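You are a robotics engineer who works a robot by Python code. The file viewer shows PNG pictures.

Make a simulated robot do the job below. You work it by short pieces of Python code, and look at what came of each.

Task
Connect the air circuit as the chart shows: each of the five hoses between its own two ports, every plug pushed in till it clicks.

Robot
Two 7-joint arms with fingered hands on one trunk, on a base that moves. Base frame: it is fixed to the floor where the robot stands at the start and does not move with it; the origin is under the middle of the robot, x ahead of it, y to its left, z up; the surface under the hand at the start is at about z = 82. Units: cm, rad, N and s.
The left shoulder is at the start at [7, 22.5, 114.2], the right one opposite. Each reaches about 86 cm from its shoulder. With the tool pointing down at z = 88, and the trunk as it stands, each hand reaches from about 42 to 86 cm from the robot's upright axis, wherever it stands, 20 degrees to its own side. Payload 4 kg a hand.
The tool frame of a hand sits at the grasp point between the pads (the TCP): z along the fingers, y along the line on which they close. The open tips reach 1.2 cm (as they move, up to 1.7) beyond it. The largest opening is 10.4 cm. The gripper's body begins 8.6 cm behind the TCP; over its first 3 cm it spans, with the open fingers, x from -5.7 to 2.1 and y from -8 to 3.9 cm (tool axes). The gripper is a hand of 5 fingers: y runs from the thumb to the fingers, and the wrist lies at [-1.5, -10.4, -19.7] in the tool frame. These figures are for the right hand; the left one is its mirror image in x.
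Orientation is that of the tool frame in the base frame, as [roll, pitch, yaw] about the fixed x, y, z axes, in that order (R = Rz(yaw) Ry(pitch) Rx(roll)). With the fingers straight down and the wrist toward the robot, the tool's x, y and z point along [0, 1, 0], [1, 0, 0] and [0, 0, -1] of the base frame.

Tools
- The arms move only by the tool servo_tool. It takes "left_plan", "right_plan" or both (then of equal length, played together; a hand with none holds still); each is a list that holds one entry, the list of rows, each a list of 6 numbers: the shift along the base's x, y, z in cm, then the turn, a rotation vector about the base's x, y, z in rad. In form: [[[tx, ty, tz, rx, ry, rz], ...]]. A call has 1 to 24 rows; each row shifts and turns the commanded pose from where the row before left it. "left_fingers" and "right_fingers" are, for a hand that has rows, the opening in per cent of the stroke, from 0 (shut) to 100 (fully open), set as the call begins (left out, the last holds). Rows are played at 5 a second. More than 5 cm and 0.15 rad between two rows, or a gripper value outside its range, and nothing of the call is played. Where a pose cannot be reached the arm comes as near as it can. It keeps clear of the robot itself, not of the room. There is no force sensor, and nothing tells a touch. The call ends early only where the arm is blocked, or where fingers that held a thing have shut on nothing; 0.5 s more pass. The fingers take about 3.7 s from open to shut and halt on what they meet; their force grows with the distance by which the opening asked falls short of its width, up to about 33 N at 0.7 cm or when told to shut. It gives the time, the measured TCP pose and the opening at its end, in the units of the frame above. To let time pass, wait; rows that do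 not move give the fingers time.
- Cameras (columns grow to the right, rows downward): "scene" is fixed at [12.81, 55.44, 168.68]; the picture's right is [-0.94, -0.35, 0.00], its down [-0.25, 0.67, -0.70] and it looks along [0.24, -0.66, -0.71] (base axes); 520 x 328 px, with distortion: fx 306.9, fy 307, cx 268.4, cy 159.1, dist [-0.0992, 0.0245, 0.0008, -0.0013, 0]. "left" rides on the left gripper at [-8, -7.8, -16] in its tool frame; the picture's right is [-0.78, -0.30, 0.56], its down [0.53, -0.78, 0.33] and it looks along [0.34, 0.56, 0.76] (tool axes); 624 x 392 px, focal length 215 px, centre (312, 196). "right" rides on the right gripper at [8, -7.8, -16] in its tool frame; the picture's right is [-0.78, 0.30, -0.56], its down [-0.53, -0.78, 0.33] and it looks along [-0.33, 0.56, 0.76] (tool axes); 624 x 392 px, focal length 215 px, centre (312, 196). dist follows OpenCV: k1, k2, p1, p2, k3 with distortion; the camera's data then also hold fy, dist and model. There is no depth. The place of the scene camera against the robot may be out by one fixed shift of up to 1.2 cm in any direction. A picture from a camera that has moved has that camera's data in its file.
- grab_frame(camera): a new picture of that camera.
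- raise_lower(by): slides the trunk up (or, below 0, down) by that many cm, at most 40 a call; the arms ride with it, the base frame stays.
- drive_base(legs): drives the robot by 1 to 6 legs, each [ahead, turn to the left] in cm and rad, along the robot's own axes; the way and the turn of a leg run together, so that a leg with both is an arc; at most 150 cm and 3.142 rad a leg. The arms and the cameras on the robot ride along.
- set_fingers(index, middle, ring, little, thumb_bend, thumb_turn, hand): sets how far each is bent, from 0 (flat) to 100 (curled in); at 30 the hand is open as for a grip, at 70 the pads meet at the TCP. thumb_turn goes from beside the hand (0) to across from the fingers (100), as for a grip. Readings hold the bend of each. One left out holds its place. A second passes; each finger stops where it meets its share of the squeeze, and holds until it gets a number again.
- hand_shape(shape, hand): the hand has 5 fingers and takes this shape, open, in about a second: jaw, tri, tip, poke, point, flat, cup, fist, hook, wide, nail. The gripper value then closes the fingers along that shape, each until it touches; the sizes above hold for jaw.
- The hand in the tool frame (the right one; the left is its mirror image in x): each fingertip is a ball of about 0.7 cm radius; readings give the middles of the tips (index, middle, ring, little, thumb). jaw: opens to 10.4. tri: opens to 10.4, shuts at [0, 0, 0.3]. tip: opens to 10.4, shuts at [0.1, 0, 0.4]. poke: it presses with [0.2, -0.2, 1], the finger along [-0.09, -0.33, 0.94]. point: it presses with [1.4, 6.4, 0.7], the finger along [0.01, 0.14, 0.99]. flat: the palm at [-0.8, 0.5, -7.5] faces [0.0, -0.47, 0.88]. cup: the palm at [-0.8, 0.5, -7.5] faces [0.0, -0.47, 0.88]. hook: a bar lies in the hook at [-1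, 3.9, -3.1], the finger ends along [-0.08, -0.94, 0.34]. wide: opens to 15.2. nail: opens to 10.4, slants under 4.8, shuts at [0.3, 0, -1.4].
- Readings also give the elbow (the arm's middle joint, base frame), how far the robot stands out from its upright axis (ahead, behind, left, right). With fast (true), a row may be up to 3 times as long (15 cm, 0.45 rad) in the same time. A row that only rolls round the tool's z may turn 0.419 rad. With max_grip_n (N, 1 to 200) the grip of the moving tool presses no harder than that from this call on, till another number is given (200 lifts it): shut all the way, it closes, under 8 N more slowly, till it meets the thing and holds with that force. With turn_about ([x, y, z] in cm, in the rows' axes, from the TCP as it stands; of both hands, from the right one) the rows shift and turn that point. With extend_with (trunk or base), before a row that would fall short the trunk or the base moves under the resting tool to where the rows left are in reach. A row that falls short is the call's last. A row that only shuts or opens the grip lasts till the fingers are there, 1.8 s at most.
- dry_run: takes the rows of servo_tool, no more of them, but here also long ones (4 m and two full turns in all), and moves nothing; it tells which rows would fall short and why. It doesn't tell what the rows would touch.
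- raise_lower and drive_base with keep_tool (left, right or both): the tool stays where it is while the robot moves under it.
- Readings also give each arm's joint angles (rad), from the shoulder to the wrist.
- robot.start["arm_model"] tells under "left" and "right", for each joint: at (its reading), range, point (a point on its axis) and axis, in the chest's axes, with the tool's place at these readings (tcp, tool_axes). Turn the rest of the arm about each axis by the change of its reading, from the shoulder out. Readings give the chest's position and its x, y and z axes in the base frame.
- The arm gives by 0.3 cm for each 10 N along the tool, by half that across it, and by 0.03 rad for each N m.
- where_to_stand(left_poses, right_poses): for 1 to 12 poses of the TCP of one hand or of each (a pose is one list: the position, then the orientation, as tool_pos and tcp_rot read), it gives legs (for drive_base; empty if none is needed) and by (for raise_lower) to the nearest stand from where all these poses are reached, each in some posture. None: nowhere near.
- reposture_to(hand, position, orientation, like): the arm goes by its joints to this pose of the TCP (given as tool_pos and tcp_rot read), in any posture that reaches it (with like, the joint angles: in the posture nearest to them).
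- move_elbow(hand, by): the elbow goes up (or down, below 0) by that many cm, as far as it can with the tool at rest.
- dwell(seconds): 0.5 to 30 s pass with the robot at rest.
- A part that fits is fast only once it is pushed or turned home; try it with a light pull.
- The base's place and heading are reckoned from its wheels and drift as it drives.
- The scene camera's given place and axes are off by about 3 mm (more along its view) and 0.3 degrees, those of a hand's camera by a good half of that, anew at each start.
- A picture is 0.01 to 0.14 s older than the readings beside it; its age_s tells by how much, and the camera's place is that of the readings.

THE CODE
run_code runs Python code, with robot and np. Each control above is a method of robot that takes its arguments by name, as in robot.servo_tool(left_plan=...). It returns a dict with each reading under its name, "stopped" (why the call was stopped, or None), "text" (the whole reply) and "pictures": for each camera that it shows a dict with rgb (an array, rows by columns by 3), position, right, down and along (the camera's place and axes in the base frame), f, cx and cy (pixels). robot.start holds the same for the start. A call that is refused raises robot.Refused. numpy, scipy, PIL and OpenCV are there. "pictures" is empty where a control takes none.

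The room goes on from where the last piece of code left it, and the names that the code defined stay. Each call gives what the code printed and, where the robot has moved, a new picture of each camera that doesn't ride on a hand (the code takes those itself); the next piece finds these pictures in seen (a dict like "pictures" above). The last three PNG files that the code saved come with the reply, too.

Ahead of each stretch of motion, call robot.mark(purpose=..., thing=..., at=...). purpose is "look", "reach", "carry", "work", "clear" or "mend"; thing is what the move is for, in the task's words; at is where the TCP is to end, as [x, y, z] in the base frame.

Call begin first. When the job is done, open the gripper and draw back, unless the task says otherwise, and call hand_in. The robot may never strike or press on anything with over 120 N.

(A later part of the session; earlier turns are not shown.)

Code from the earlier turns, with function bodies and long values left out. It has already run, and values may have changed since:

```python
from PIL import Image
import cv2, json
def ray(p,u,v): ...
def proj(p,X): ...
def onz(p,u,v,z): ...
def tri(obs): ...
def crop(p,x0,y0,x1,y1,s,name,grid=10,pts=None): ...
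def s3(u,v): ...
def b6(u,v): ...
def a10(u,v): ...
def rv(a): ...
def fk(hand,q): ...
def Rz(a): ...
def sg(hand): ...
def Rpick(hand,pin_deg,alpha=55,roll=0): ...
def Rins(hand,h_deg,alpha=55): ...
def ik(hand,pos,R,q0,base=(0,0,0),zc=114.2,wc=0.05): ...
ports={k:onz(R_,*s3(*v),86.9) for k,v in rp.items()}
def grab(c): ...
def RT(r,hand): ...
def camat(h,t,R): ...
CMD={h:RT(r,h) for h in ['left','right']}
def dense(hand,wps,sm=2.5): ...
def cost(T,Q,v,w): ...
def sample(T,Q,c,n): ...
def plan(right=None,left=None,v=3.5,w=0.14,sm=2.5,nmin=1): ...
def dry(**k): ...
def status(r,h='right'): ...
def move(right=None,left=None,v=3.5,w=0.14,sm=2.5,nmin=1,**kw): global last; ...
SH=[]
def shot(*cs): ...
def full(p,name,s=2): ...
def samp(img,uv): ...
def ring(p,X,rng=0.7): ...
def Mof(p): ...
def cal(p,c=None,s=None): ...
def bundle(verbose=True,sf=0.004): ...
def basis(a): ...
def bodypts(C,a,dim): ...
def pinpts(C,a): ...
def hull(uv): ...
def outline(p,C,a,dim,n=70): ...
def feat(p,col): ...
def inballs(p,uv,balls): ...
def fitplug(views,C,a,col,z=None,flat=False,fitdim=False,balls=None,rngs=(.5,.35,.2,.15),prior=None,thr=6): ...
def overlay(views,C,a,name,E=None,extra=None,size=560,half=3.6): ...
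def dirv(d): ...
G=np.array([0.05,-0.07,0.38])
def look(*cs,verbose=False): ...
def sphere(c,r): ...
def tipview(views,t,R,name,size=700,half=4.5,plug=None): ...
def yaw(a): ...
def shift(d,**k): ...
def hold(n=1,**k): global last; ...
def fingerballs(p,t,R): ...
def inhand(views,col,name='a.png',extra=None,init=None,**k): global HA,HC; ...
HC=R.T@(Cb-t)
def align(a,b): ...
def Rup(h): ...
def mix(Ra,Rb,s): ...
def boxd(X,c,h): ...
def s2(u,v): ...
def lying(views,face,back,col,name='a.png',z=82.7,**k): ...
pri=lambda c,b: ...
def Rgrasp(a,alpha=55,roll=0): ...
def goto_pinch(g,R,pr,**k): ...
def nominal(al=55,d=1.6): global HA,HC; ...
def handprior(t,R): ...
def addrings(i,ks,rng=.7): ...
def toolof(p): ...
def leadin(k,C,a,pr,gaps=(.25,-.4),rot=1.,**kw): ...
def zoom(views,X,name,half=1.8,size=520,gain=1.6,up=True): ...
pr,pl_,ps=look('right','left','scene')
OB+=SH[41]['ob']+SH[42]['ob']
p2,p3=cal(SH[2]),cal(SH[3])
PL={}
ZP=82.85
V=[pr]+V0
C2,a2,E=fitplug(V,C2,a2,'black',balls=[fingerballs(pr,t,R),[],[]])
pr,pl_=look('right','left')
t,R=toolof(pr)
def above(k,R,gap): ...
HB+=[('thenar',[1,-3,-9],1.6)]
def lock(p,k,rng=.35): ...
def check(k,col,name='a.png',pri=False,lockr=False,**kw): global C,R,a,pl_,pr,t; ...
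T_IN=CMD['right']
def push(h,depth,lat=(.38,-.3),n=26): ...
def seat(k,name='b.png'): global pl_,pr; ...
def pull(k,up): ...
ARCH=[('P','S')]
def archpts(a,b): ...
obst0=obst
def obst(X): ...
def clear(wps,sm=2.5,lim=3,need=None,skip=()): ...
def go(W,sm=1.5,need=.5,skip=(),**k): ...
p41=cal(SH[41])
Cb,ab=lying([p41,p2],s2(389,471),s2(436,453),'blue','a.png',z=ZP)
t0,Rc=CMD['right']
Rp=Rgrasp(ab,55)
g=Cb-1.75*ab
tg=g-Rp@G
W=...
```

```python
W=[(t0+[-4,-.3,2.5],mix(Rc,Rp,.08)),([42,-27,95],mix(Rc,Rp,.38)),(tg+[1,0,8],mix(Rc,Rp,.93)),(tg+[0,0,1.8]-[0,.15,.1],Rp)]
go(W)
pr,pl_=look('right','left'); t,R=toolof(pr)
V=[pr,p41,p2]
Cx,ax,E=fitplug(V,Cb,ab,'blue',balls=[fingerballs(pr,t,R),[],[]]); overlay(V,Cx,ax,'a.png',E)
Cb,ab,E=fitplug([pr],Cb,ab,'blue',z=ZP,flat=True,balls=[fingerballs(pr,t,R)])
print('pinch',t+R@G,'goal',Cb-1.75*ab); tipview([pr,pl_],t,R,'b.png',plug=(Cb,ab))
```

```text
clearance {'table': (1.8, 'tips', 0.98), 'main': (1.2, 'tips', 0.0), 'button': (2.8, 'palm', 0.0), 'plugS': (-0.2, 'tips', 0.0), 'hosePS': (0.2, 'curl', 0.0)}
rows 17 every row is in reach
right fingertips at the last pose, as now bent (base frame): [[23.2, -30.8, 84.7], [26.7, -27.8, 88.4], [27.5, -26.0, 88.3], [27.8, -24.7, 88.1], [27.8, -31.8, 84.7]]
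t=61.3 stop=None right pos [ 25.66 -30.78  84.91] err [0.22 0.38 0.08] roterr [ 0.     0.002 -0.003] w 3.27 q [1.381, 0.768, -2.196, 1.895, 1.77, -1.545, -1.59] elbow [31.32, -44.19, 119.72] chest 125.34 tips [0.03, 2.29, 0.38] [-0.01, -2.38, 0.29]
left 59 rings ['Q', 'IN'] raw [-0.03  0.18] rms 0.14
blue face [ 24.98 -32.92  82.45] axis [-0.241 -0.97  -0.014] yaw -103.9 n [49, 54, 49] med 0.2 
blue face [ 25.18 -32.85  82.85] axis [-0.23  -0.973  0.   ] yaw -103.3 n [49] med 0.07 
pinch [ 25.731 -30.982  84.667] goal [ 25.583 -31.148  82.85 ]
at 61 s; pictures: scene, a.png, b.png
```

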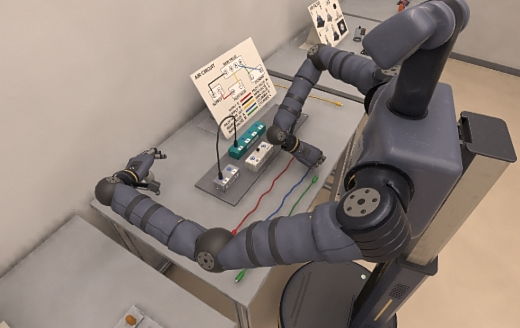

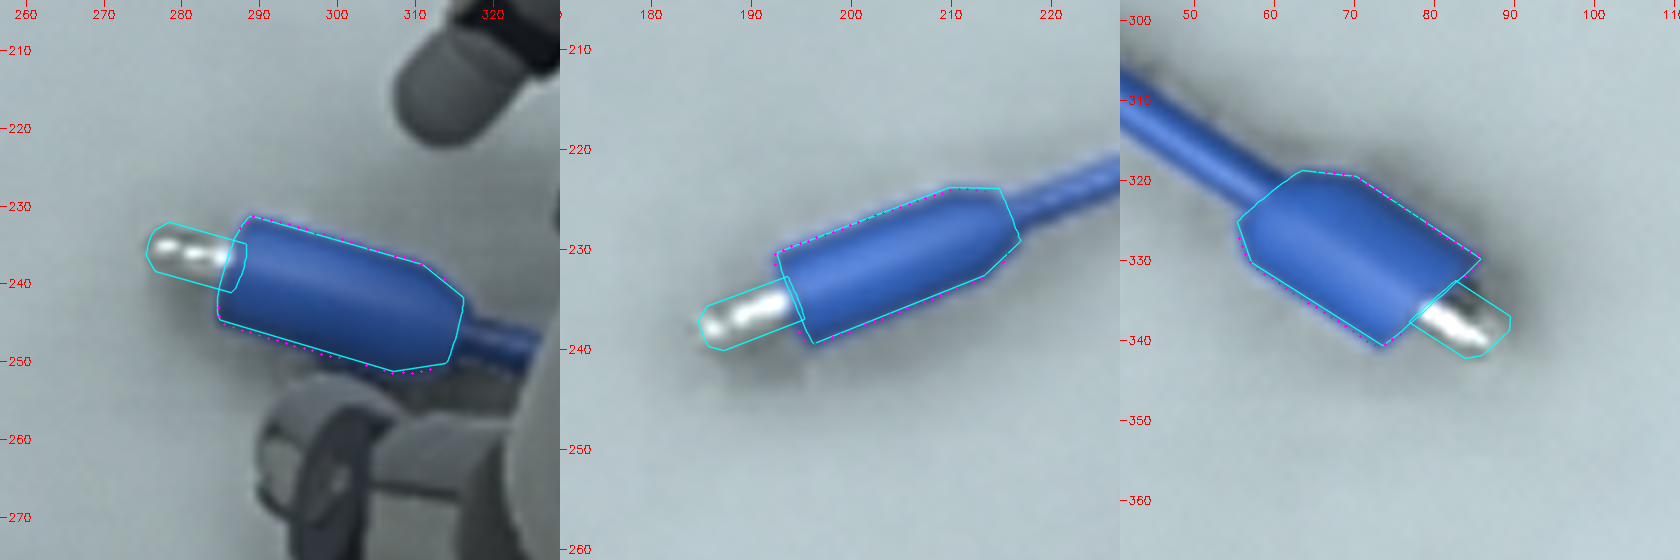

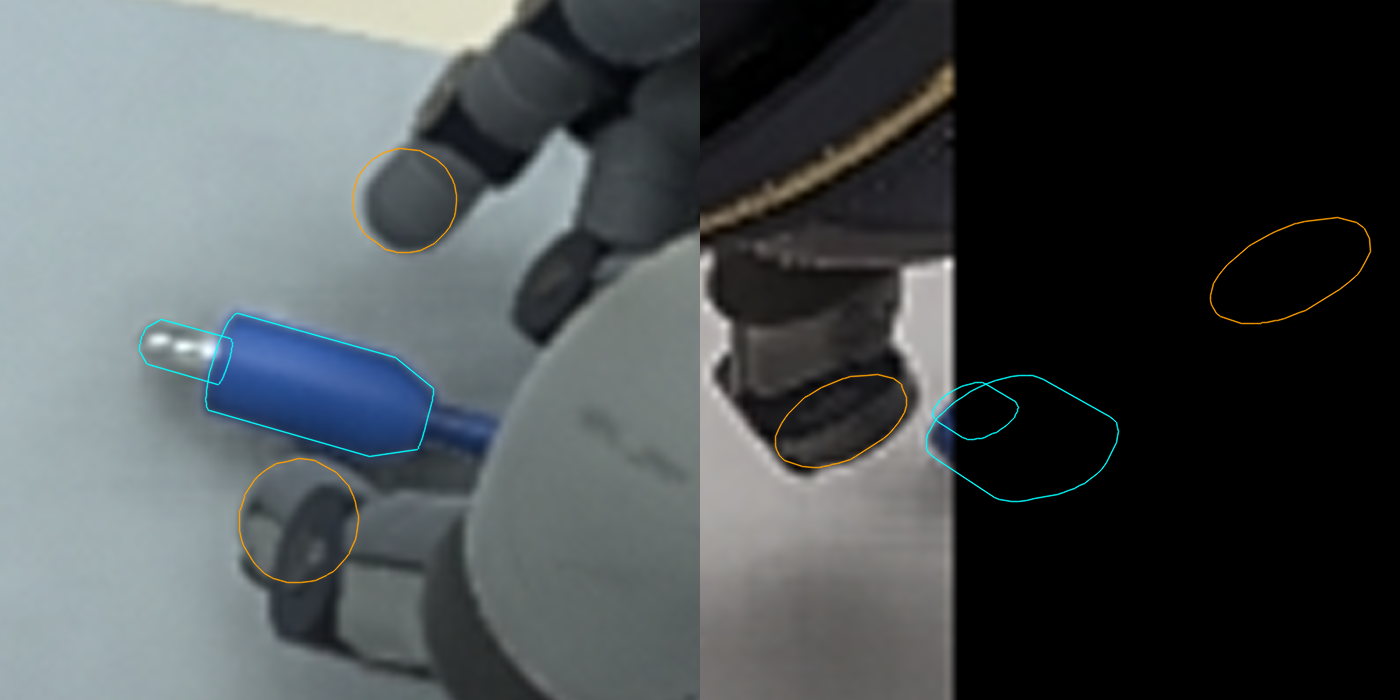

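```python
def pinch(C,a,col,alpha=55,roll=0,dz=0,back=1.75,two=False):
    global pr,pl_,t,R
    Rp=Rgrasp(a,alpha,roll); g=C-back*a+[0,0,dz]
    goto_pinch(g,Rp,pr,v=.9,right_fingers=23)
    hold(1,right_fingers=0,max_grip_n=8)
    pr,pl_=look('right','left'); t,R=toolof(pr); print(t+R@G,g)
    nominal(alpha,back)
    inhand([pr,pl_] if two else [pr],col,'a.png',prior=handprior(t,R),**({} if two else dict(z=ZP,flat=True))); tipview([pr,pl_],t,R,'b.png')
pinch(Cb,ab,'blue',dz=-.05)
```

```text
t=62.4 stop=None right pos [ 25.5  -31.1   83.07] err [0.21 0.23 0.1 ] roterr [-0.005  0.005 -0.007] w 2.67 q [1.309, 0.775, -2.152, 1.862, 1.719, -1.56, -1.602] elbow [30.53, -44.19, 117.66] chest 125.03 tips [0.11, 2.0, 0.41] [0.1, -1.88, 0.29]
t=63.3 stop=None right pos [ 25.44 -31.23  83.04] err [0.15 0.1  0.07] roterr [-0.004  0.005 -0.007] w 2.06 q [1.309, 0.775, -2.154, 1.862, 1.719, -1.559, -1.604] elbow [30.53, -44.19, 117.66] chest 125.03 tips [0.08, 1.38, 0.29] [0.04, -1.4, 0.25]
left 61 rings ['Q', 'IN'] raw [ 0.14 -0.05] rms 0.03
[ 25.463 -31.412  82.922] [ 25.583 -31.148  82.8  ]
blue face [ 25.02 -32.86  82.85] axis [-0.221 -0.975 -0.   ] yaw -102.8 n [24] med 0.04 
in tool: face [1.25 0.02 1.31] axis [ 0.817 -0.014  0.577] alpha 54.8 pinch behind face 1.52 off [ 0.04 -0.12 -0.06] | tip [ 24.75 -34.03  82.85]
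at 63 s; pictures: scene, a.png, b.png
```

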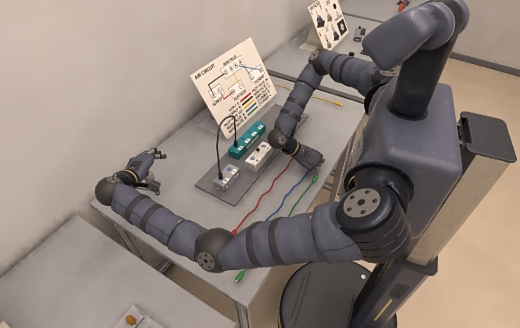

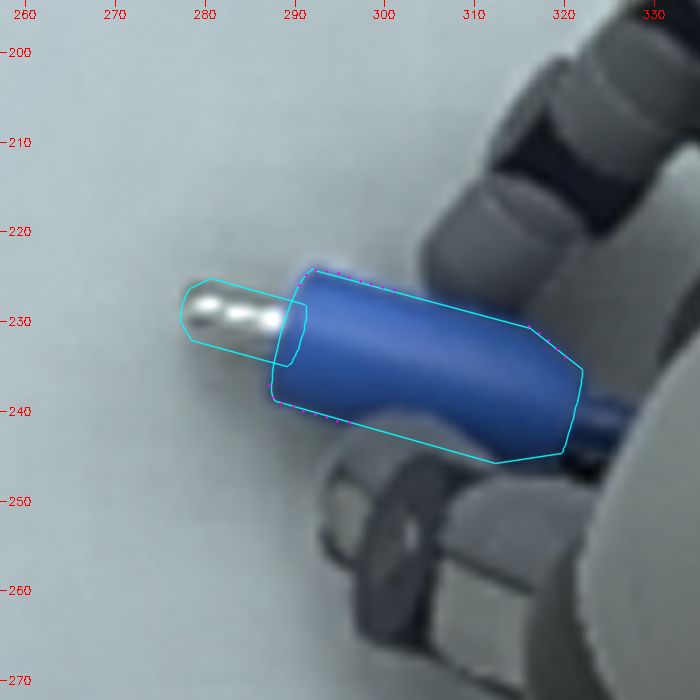

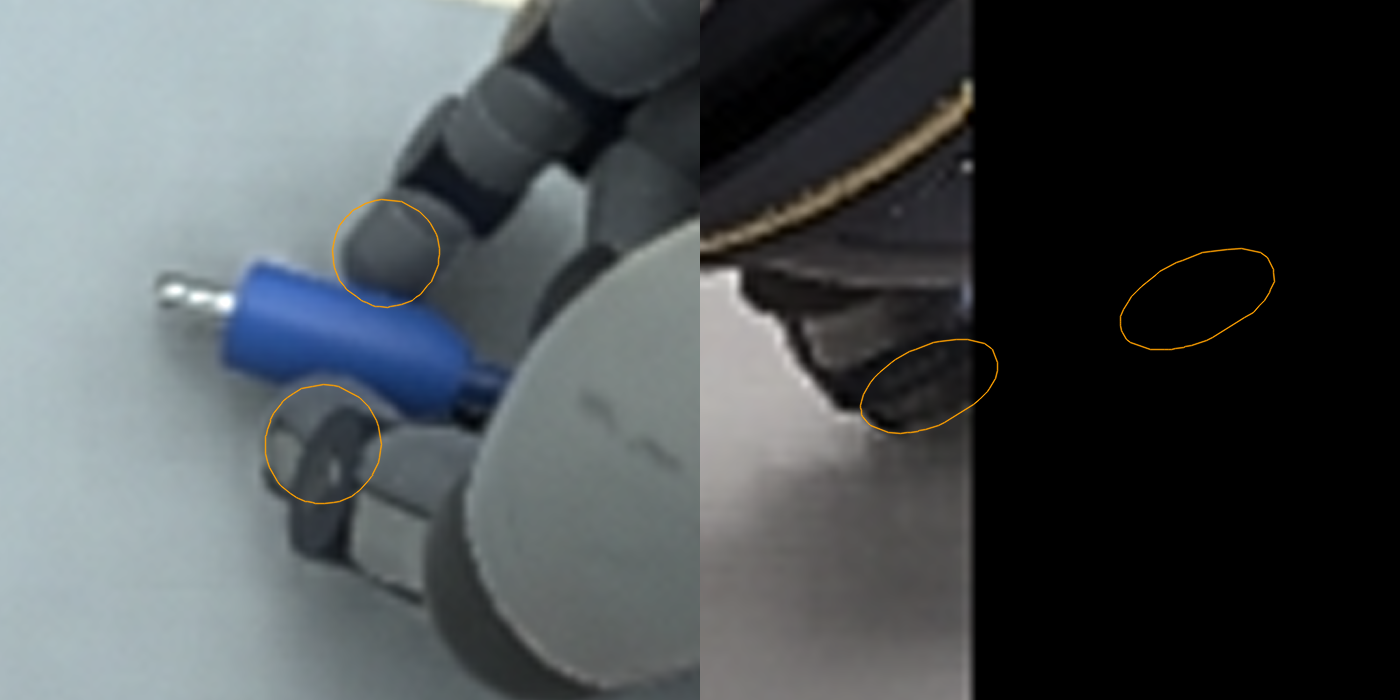

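```python
g_=robot.grab_frame(camera='right'); print(g_['text'])
pr=look('right'); t,R=toolof(pr); inhand([pr],'blue','a.png',prior=handprior(t,R),z=ZP,flat=True)
Image.fromarray(np.hstack([cv2.resize(p['rgb'][195:275,265:340],None,fx=7,fy=7,interpolation=cv2.INTER_CUBIC) for p in (SH[46],SH[60],pr)])).save('b.png')
```

```text
taken
blue face [ 25.02 -32.87  82.85] axis [-0.217 -0.976 -0.   ] yaw -102.5 n [24] med 0.05 
in tool: face [1.25 0.02 1.31] axis [ 0.817 -0.018  0.577] alpha 54.8 pinch behind face 1.52 off [ 0.04 -0.12 -0.06] | tip [ 24.76 -34.04  82.85]
at 63 s; pictures: a.png, b.png
```

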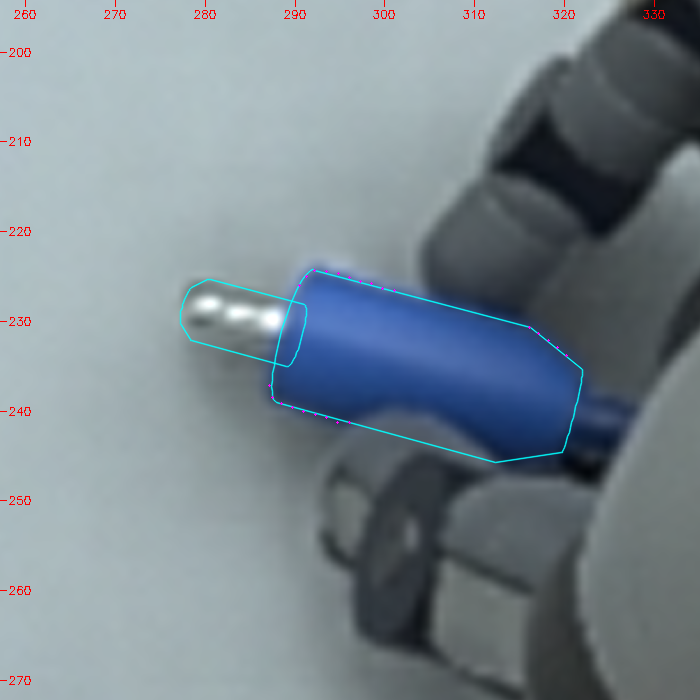

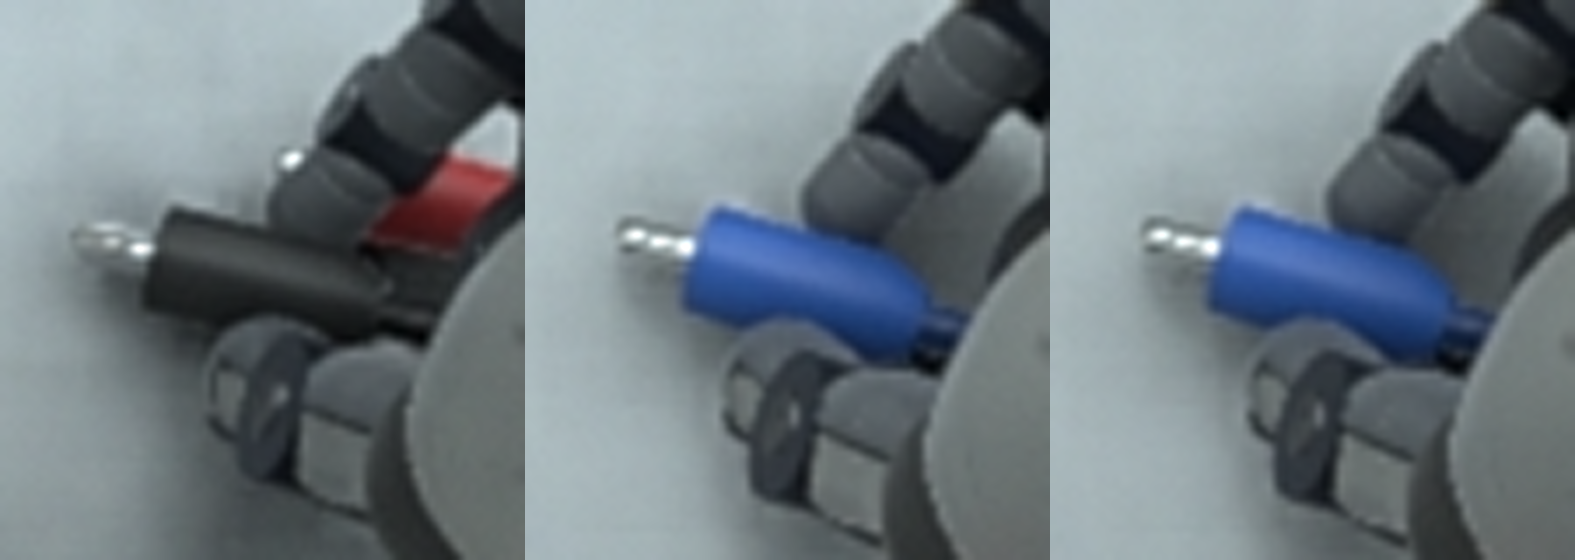

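```python
robot.mark(purpose='carry',thing='blue hose plug to main valve A',at=(ports['A']+[-.3,0,3.8]).tolist())
last=robot.servo_tool(right_plan=[[[0,0,z,0,0,0] for z in (0.03,.08,.15,.3,.5)]],right_fingers=0,max_grip_n=8)
CMD['right']=(CMD['right'][0]+[0,0,1.06],CMD['right'][1]); status(last); print(last['right_bend'])
pr=look('right'); t,R=toolof(pr); inhand([pr],'blue','a.png',prior=handprior(t,R))
Image.fromarray(np.hstack([cv2.resize(p['rgb'][195:275,265:340],None,fx=7,fy=7,interpolation=cv2.INTER_CUBIC) for p in (SH[46],SH[60],pr)])).save('b.png')
```

```text
t=64.8 stop=None right pos [ 25.31 -31.33  84.18] err [ 0.02 -0.    0.15] roterr [-0.004  0.005 -0.007] w 1.67 q [1.326, 0.792, -2.147, 1.894, 1.726, -1.576, -1.593] elbow [30.52, -44.87, 118.26] chest 125.09 tips [0.07, 1.27, 0.26] [-0.05, -1.33, 0.29]
[66.0, 98.0, 100.0, 100.0, 65.0, 100.0]
blue face [ 25.04 -32.77  83.98] axis [-0.237 -0.971  0.028] yaw -103.7 n [24] med 0.05 
in tool: face [ 1.29 -0.05  1.12] axis [0.834 0.003 0.552] alpha 56.5 pinch behind face 1.44 off [-0.04 -0.01  0.06] | tip [ 24.76 -33.94  84.02]
at 65 s; pictures: scene, a.png, b.png
```

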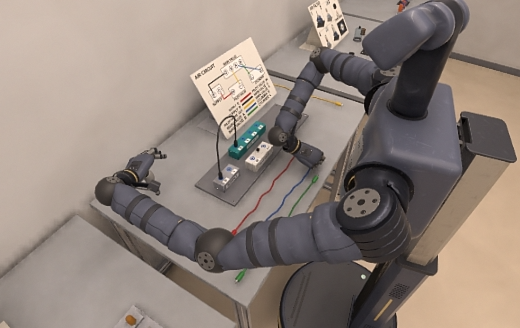

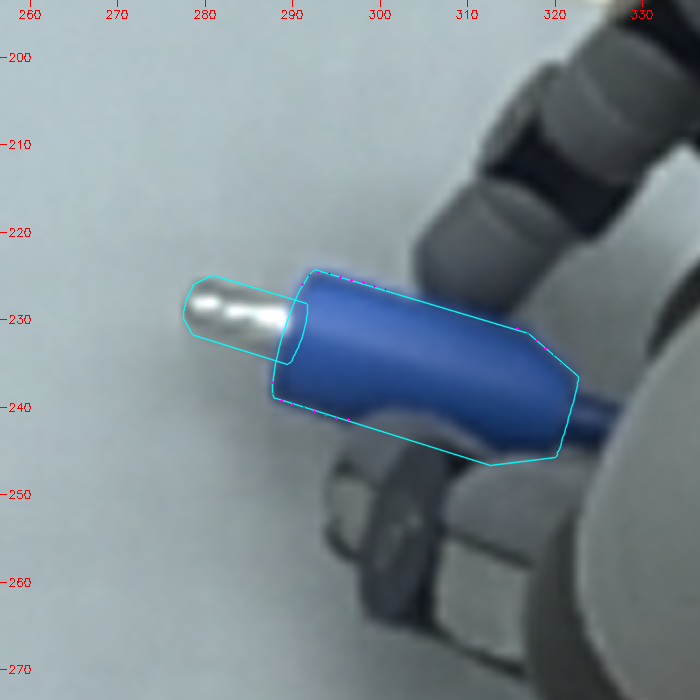

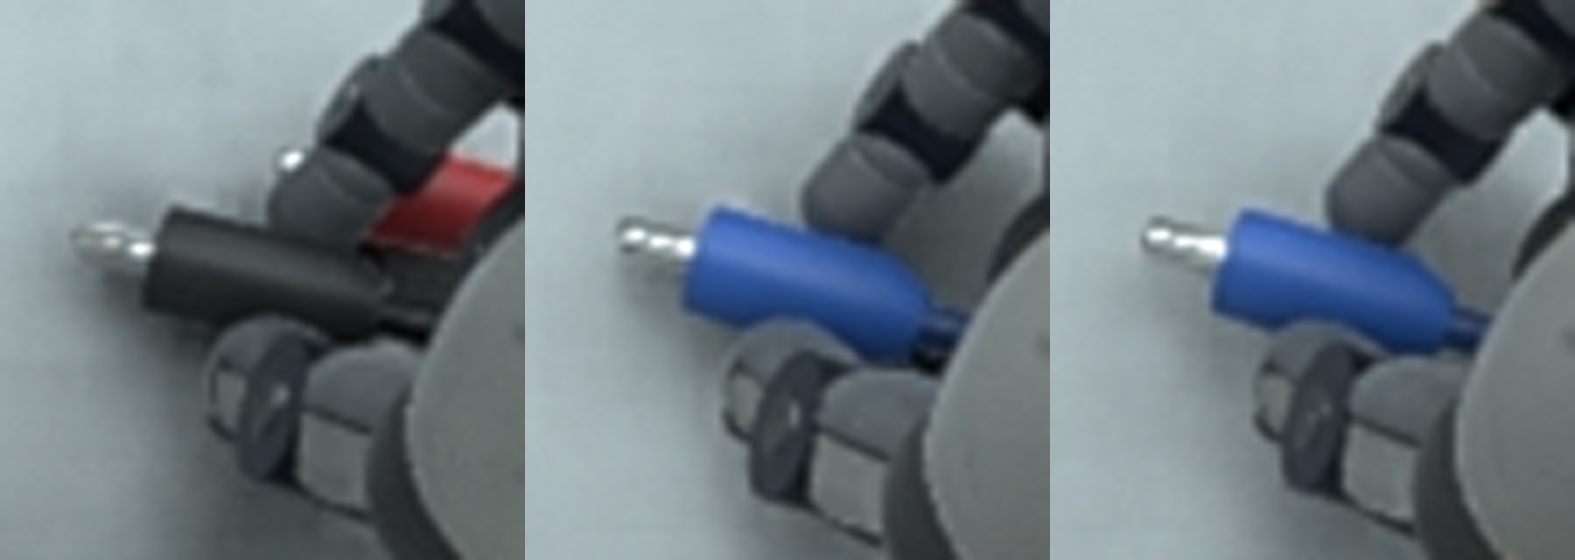

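```python
nominal(55,1.5); HC=HC+[-.03,.08,.05]
Ri=Rup(12); t0,Rc=CMD['right']
W=[([26,-39,87.5],mix(Rc,Ri,.08)),([32,-45,92],mix(Rc,Ri,.25)),([45,-38.5,96],mix(Rc,Ri,.6)),(above('A',Ri,4)+[-1.5,0,0],mix(Rc,Ri,.96)),(above('A',Ri,.8),Ri)]
go(W,sm=2)
check('A','blue',lockr=True); ps=look('scene'); crop(ps,190,80,340,290,6,'c.png')
```

```text
clearance {'table': (1.0, 'tips', 0.0), 'main': (2.8, 'tips', 0.98)}
rows 17 every row is in reach
right fingertips at the last pose, as now bent (base frame): [[54.1, -32.3, 90.8], [50.4, -34.8, 94.9], [50.8, -35.0, 96.7], [51.0, -35.1, 98.0], [54.7, -34.8, 90.9]]
time_s: 67.8
left_tool_pos: [67.44, 7.04, 98.16]
left_tcp_rot: [2.695, 0.129, 0.27]
left_gripper_width: 10.36
left_shape: jaw
left_bend: [30.0, 30.0, 30.0, 30.0, 30.0, 97.0]
left_fingertips: [[-0.61, 5.8, 0.32], [1.1, 5.87, 0.4], [2.78, 6.07, -0.03], [4.32, 5.72, -1.86], [-0.01, -5.88, 0.14]]
left_joint angles: [0.986, 0.216, -0.433, 0.796, 1.52, -1.326, -1.147]
left_elbow: [34.82, 28.79, 108.7]
right_tool_pos: [46.96, -37.31, 95.6]
right_tcp_rot: [-2.919, 0.484, -2.501]
right_gripper_width: 0.01
right_shape: tip
right_bend: [68.0, 93.0, 95.0, 96.0, 70.0, 100.0]
right_fingertips: [[0.14, 0.28, 0.33], [-0.91, -0.35, -4.81], [-2.48, -0.66, -5.66], [-3.67, -0.75, -6.24], [0.02, -0.74, 0.31]]
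right_joint angles: [1.555, 1.389, -1.861, 1.707, 2.175, -1.044, -2.264]
right_elbow: [14.65, -54.44, 124.41]
right joints allow a turn about the tool's z of: [1.396, -2.269]
trunk travel left (down, up): [-74.8, 19.2]
robot x, y, heading: [-0.34, 0.15, -0.002]
stands out: [74.2, 27.0, 35.6, 60.9]
chest position: [0.12, 0.04, 125.25]
chest axes: [[1.0, 0.0, -0.0003], [0.0, 1.0, 0.0], [0.0003, 0.0, 1.0]]
stopped in row 12 (right hand): the held thing left the tool; the commanded pose is now the measured one
Traceback (most recent call last):
  File "code45", line 5, in <module>
    go(W,sm=2)
    ~~^^^^^^^^
  File "code39", line 19, in go
    clear(W,sm=sm,need=need,skip=skip); o=dry(right=W,sm=sm); assert o['text'].startswith('every'); move(right=W,sm=sm,**k)
                                                                                                    ~~~~^^^^^^^^^^^^^^^^^^^
  File "code7", line 53, in move
    print(last['text']); raise RuntimeError('stopped: '+str(last['stopped']))
                         ^^^^^^^^^^^^^^^^^^^^^^^^^^^^^^^^^^^^^^^^^^^^^^^^^^^^
RuntimeError: stopped: stopped in row 12 (right hand): the held thing left the tool; the commanded pose is now the measured one
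at 68 s; pictures: scene
```

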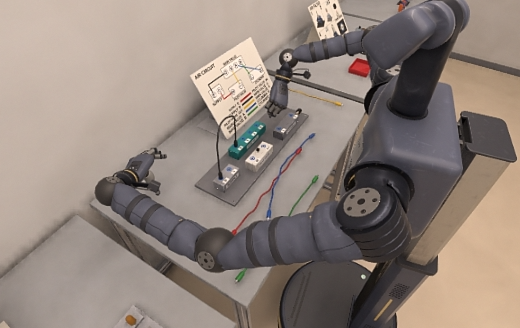

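```python
pr,pl_,ps=look('right','left','scene'); full(pr,'a.png'); crop(pl_,380,20,624,240,5,'b.png',grid=20); crop(ps,190,80,340,290,6,'c.png')
```

```text
right 64 rings ['A', 'B', 'OUT', 'L'] raw [-0.94 -0.53] rms 0.1
left 65 rings ['Q', 'IN'] raw [ 0.14 -0.05] rms 0.08
at 70 s; pictures: a.png, b.png, c.png
```

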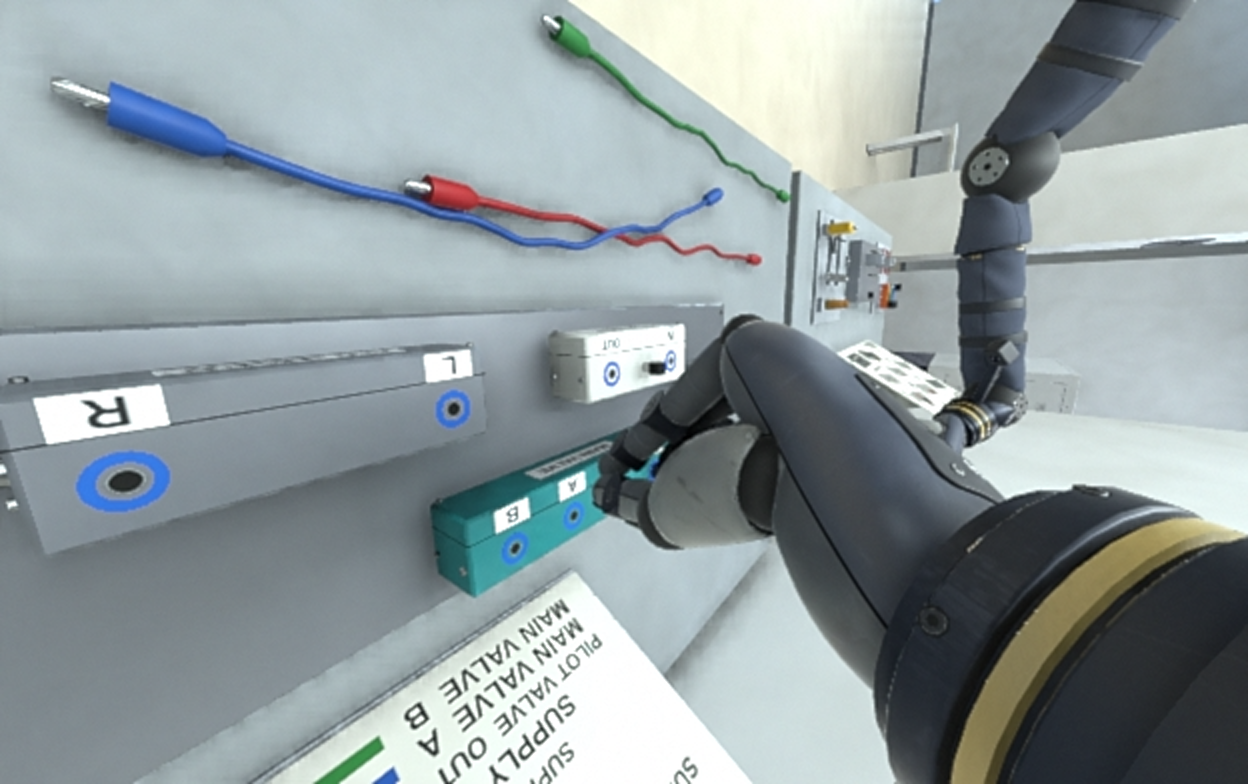

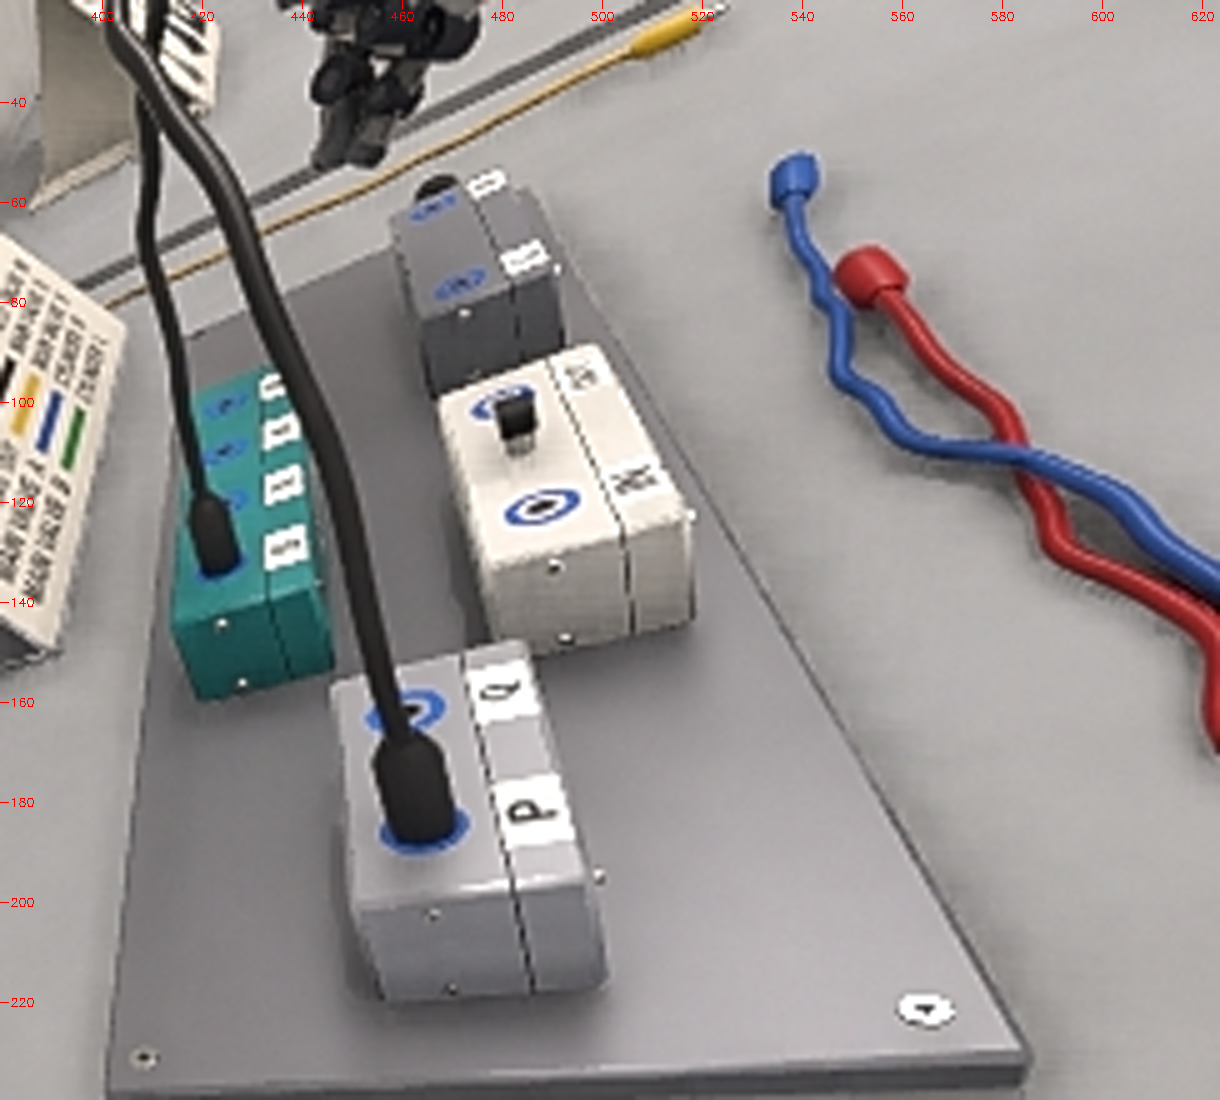

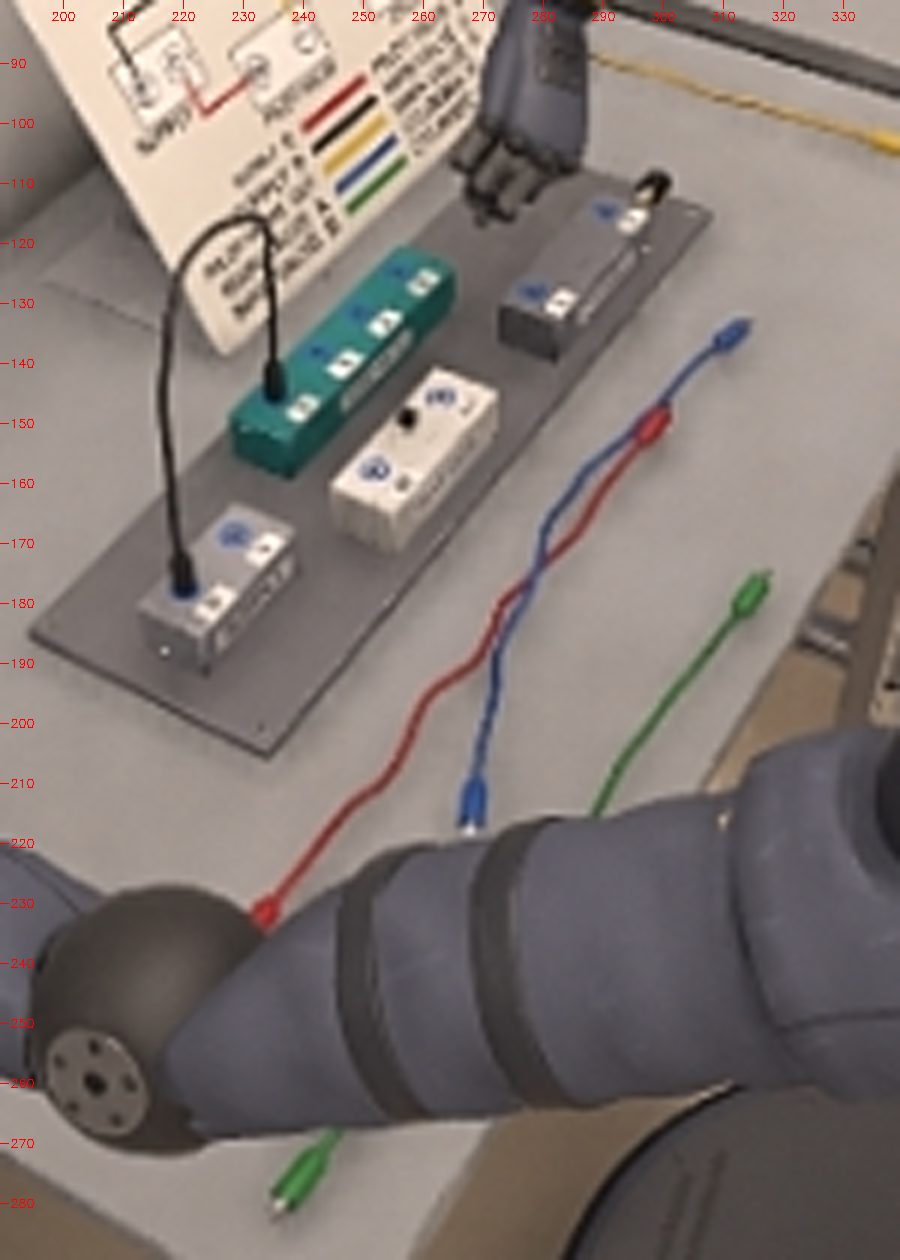

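```python
OB+=SH[64]['ob']+SH[48]['ob']; addrings(64,['R'],.2); bundle()
pr,pl_=cal(SH[64]),cal(SH[65]); p2,p3,p4,p41=[cal(SH[i]) for i in (2,3,4,41)]
fitplug([pr,p41,p2,p3,pl_],*PL['redR'],'red')
PL['greenR']=fitplug([pr,p41],*PL['greenR'],'green')[:2]
fitplug([p2,p4,cal(SH[6]),cal(SH[7])],[39.1,-22.65,82.9],dirv(80),'black')
A=onz(pr,*s2(108,103),82.9);B=onz(pr,*s2(226,145),82.9)
Cb,ab,E=fitplug([pr,pl_],A,A-B,'blue'); overlay([pr,pl_],Cb,ab,'a.png',E)
Image.fromarray(np.vstack([np.hstack([cv2.resize((255*(SH[i]['rgb'][195:275,265:340]/255.)**.7).astype(np.uint8),None,fx=5,fy=5,interpolation=cv2.INTER_CUBIC) for i in row]) for row in ((10,12,25,27),(46,48,60,63))])).save('b.png')
```

```text
64 R [ 62.65 240.31] 89 [-1.6   0.31]
{'P': [54.36, -6.25, 87.33], 'Q': [53.49, -11.19, 87.33], 'S': [56.43, -23.39, 87.33], 'X': [55.56, -28.33, 87.33], 'A': [54.7, -33.26, 87.33], 'B': [53.83, -38.19, 87.33], 'IN': [47.69, -19.31, 87.33], 'OUT': [46.31, -27.21, 87.33], 'L': [44.13, -39.55, 87.33], 'R': [42.22, -50.39, 87.33]}
{'left': [0.05, -0.06, 0.04, -2.45, -0.96, -1.78, 1.33], 'right': [-0.07, -0.11, -0.22, -1.24, -1.66, 1.78, -2.04], 'scene': [0.0, -0.0, -0.0, 0.0, 0.0, -0.0, -0.0]}
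28 left rms 0.04 [-0.01  0.    0.02 -0.4   0.03 -0.59]
41 right rms 0.09 [ 0.01  0.03  0.05  0.47 -0.58  0.04]
42 left rms 0.06 [ 0.01  0.03 -0.04  0.5  -0.17  0.21]
48 right rms 0.08 [-0.02 -0.03  0.01  0.32  0.29 -0.27]
64 right rms 0.05 [-0.04 -0.03 -0.05 -0.29  0.47  0.24]
red face [ 33.29 -35.27  83.02] axis [-0.194 -0.981  0.01 ] yaw -101.2 n [46, 54, 50, 53, 42] med 0.2 
green face [ 23.05 -22.74  82.75] axis [-0.249 -0.968 -0.032] yaw -104.4 n [50, 52] med 0.1 
black face [ 39.22 -22.66  82.83] axis [ 0.173  0.985 -0.024] yaw 80.0 n [52, 43, 52, 43] med 0.16 
blue face [ 30.42 -46.34  82.8 ] axis [-0.389 -0.921 -0.04 ] yaw -112.9 n [56, 44] med 0.19
at 70 s; pictures: a.png, b.png
```

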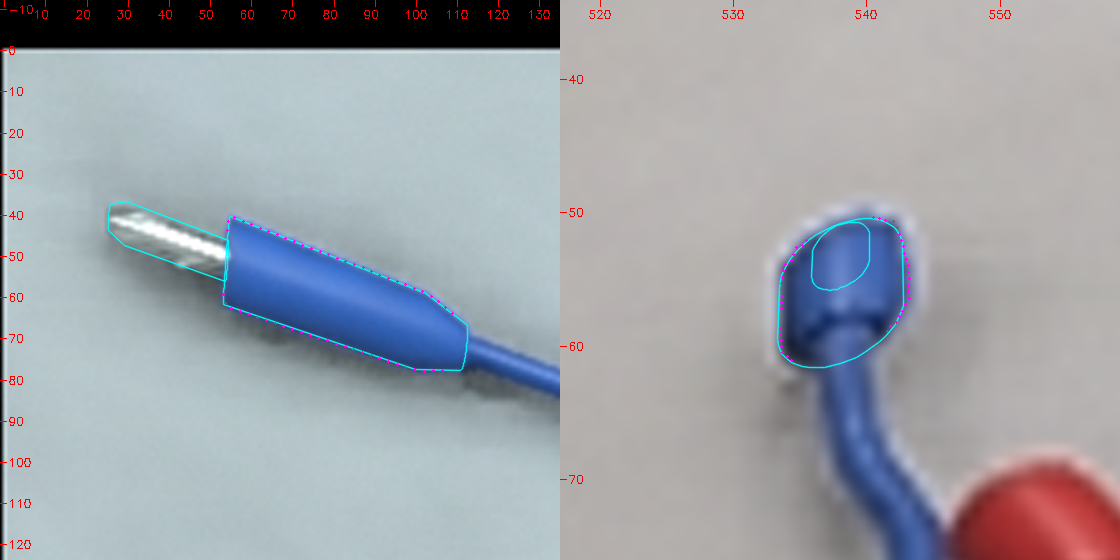

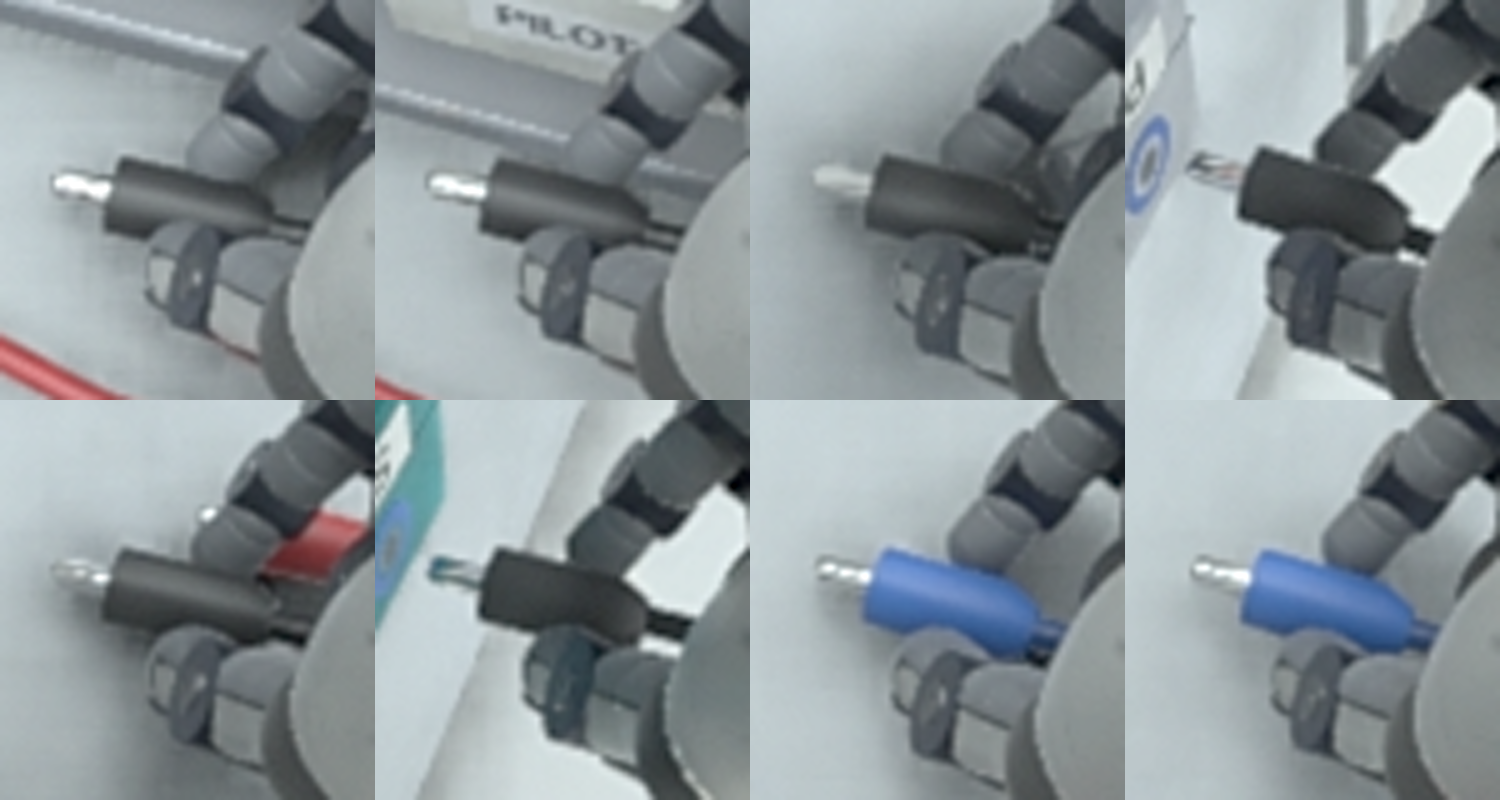

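```python
ZP=82.87
Cb,ab,E=fitplug([pr,pl_],Cb,ab,'blue',z=ZP,flat=True)
t0,Rc=CMD['right']; Rp=Rgrasp(ab,55); g=Cb-1.8*ab; tg=g-Rp@G; OFF=toolof(pr)[0]-t0; print(OFF)
robot.mark(purpose='mend',thing='dropped blue hose plug',at=tg.tolist())
W=[(tg+[2,1,9],mix(Rc,Rp,.85)),(tg+[0,0,1.8]-OFF,Rp)]
go(W,right_fingers=28)
def pregrasp(C,a,col,back=1.8):
    global pr,pl_,t,R
    pr,pl_=look('right','left'); t,R=toolof(pr)
    C,a,E=fitplug([pr],C,a,col,z=ZP,flat=True,balls=[fingerballs(pr,t,R)])
    print('pinch',t+R@G,'goal',C-back*a); tipview([pr,pl_],t,R,'a.png',plug=(C,a)); return C,a
Cb,ab=pregrasp(Cb,ab,'blue')
```

```text
blue face [ 30.44 -46.35  82.87] axis [-0.379 -0.925 -0.001] yaw -112.3 n [56, 43] med 0.19 
[ 0.013  0.215 -0.002]
clearance {'table': (1.9, 'tips', 0.97)}
rows 11 every row is in reach
right fingertips at the last pose, as now bent (base frame): [[30.7, -44.8, 84.7], [32.8, -41.5, 88.4], [33.8, -39.9, 88.1], [34.4, -38.7, 87.9], [31.8, -45.0, 84.6]]
t=73.0 stop=None right pos [ 31.19 -44.44  85.03] err [0.05 0.19 0.08] roterr [0.    0.003 0.002] w 3.1 q [1.396, 0.997, -2.14, 1.573, 1.738, -1.676, -1.99] elbow [25.92, -49.58, 120.76] chest 125.2 tips [0.03, 2.23, 0.39] [0.05, -2.24, 0.29]
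left 68 rings ['Q', 'IN'] raw [ 0.17 -0.08] rms 0.1
blue face [ 30.49 -46.24  82.87] axis [-0.373 -0.928  0.   ] yaw -111.9 n [34] med 0.03 
pinch [ 31.134 -44.611  84.835] goal [ 31.161 -44.57   82.87 ]
at 73 s; pictures: scene, a.png
```

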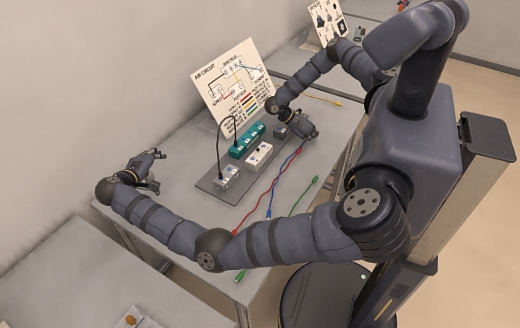

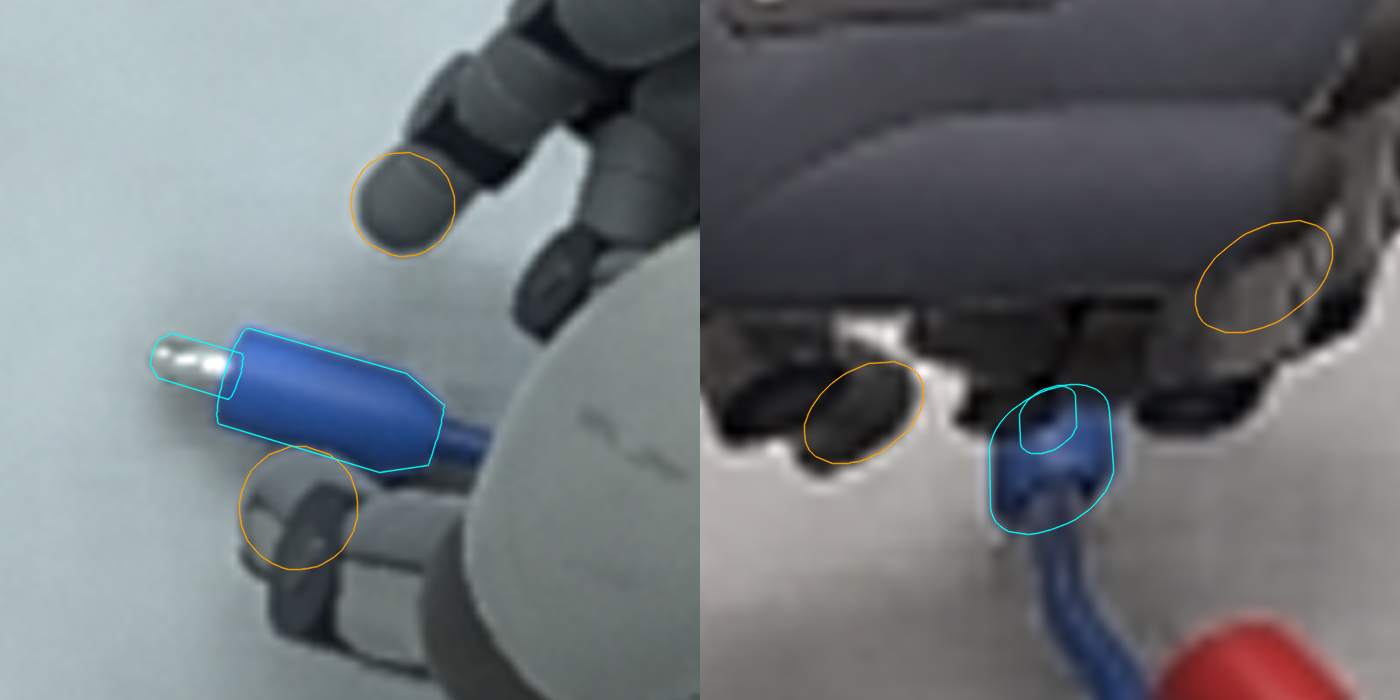

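```python
def cmp_grip(name='b.png'):
    Image.fromarray(np.hstack([cv2.resize((255*(p['rgb'][195:275,265:340]/255.)**.7).astype(np.uint8),None,fx=7,fy=7,interpolation=cv2.INTER_CUBIC) for p in (SH[46],SH[63],pr)])).save(name)
def pinch(C,a,col,alpha=55,roll=0,dz=0,back=1.8,two=False,flat=True,n=11):
    global pr,pl_,t,R
    Rp=Rgrasp(a,alpha,roll); g=C-back*a+[0,0,dz]
    goto_pinch(g,Rp,pr,v=.7)
    hold(1,right_fingers=0,max_grip_n=n); print(last['right_bend'])
    pr,pl_=look('right','left'); t,R=toolof(pr); print(t+R@G,g)
    nominal(alpha,back)
    inhand([pr,pl_] if two else [pr],col,'a.png',prior=handprior(t,R),**(dict(z=ZP,flat=True) if flat else {})); cmp_grip()
pinch(Cb,ab,'blue',dz=.13)
```

```text
t=74.1 stop=None right pos [ 31.21 -44.67  83.28] err [ 0.04 -0.08  0.16] roterr [ 0.001  0.004 -0.008] w 3.11 q [1.365, 0.963, -2.161, 1.522, 1.74, -1.628, -2.011] elbow [26.54, -48.72, 120.13] chest 125.42 tips [0.03, 2.23, 0.39] [0.09, -2.23, 0.33]
t=75.4 stop=None right pos [ 31.23 -44.68  83.28] err [ 0.06 -0.09  0.16] roterr [0.001 0.004 0.002] w 1.76 q [1.365, 0.963, -2.161, 1.525, 1.735, -1.63, -2.012] elbow [26.6, -48.57, 120.05] chest 125.41 tips [0.08, 1.23, 0.3] [0.04, -1.4, 0.16]
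[67.0, 97.0, 98.0, 99.0, 64.0, 100.0]
left 70 rings ['Q', 'IN', 'OUT'] raw [-0.05 -0.01] rms 0.12
[ 31.119 -44.746  83.039] [ 31.161 -44.57   83.   ]
blue face [ 30.46 -46.33  82.87] axis [-0.342 -0.94  -0.   ] yaw -110.0 n [25] med 0.1 
in tool: face [ 1.36 -0.05  1.5 ] axis [ 0.82  -0.03   0.572] alpha 55.1 pinch behind face 1.72 off [ 0.09 -0.08 -0.14] | tip [ 30.05 -47.46  82.87]
at 75 s; pictures: scene, a.png, b.png
```

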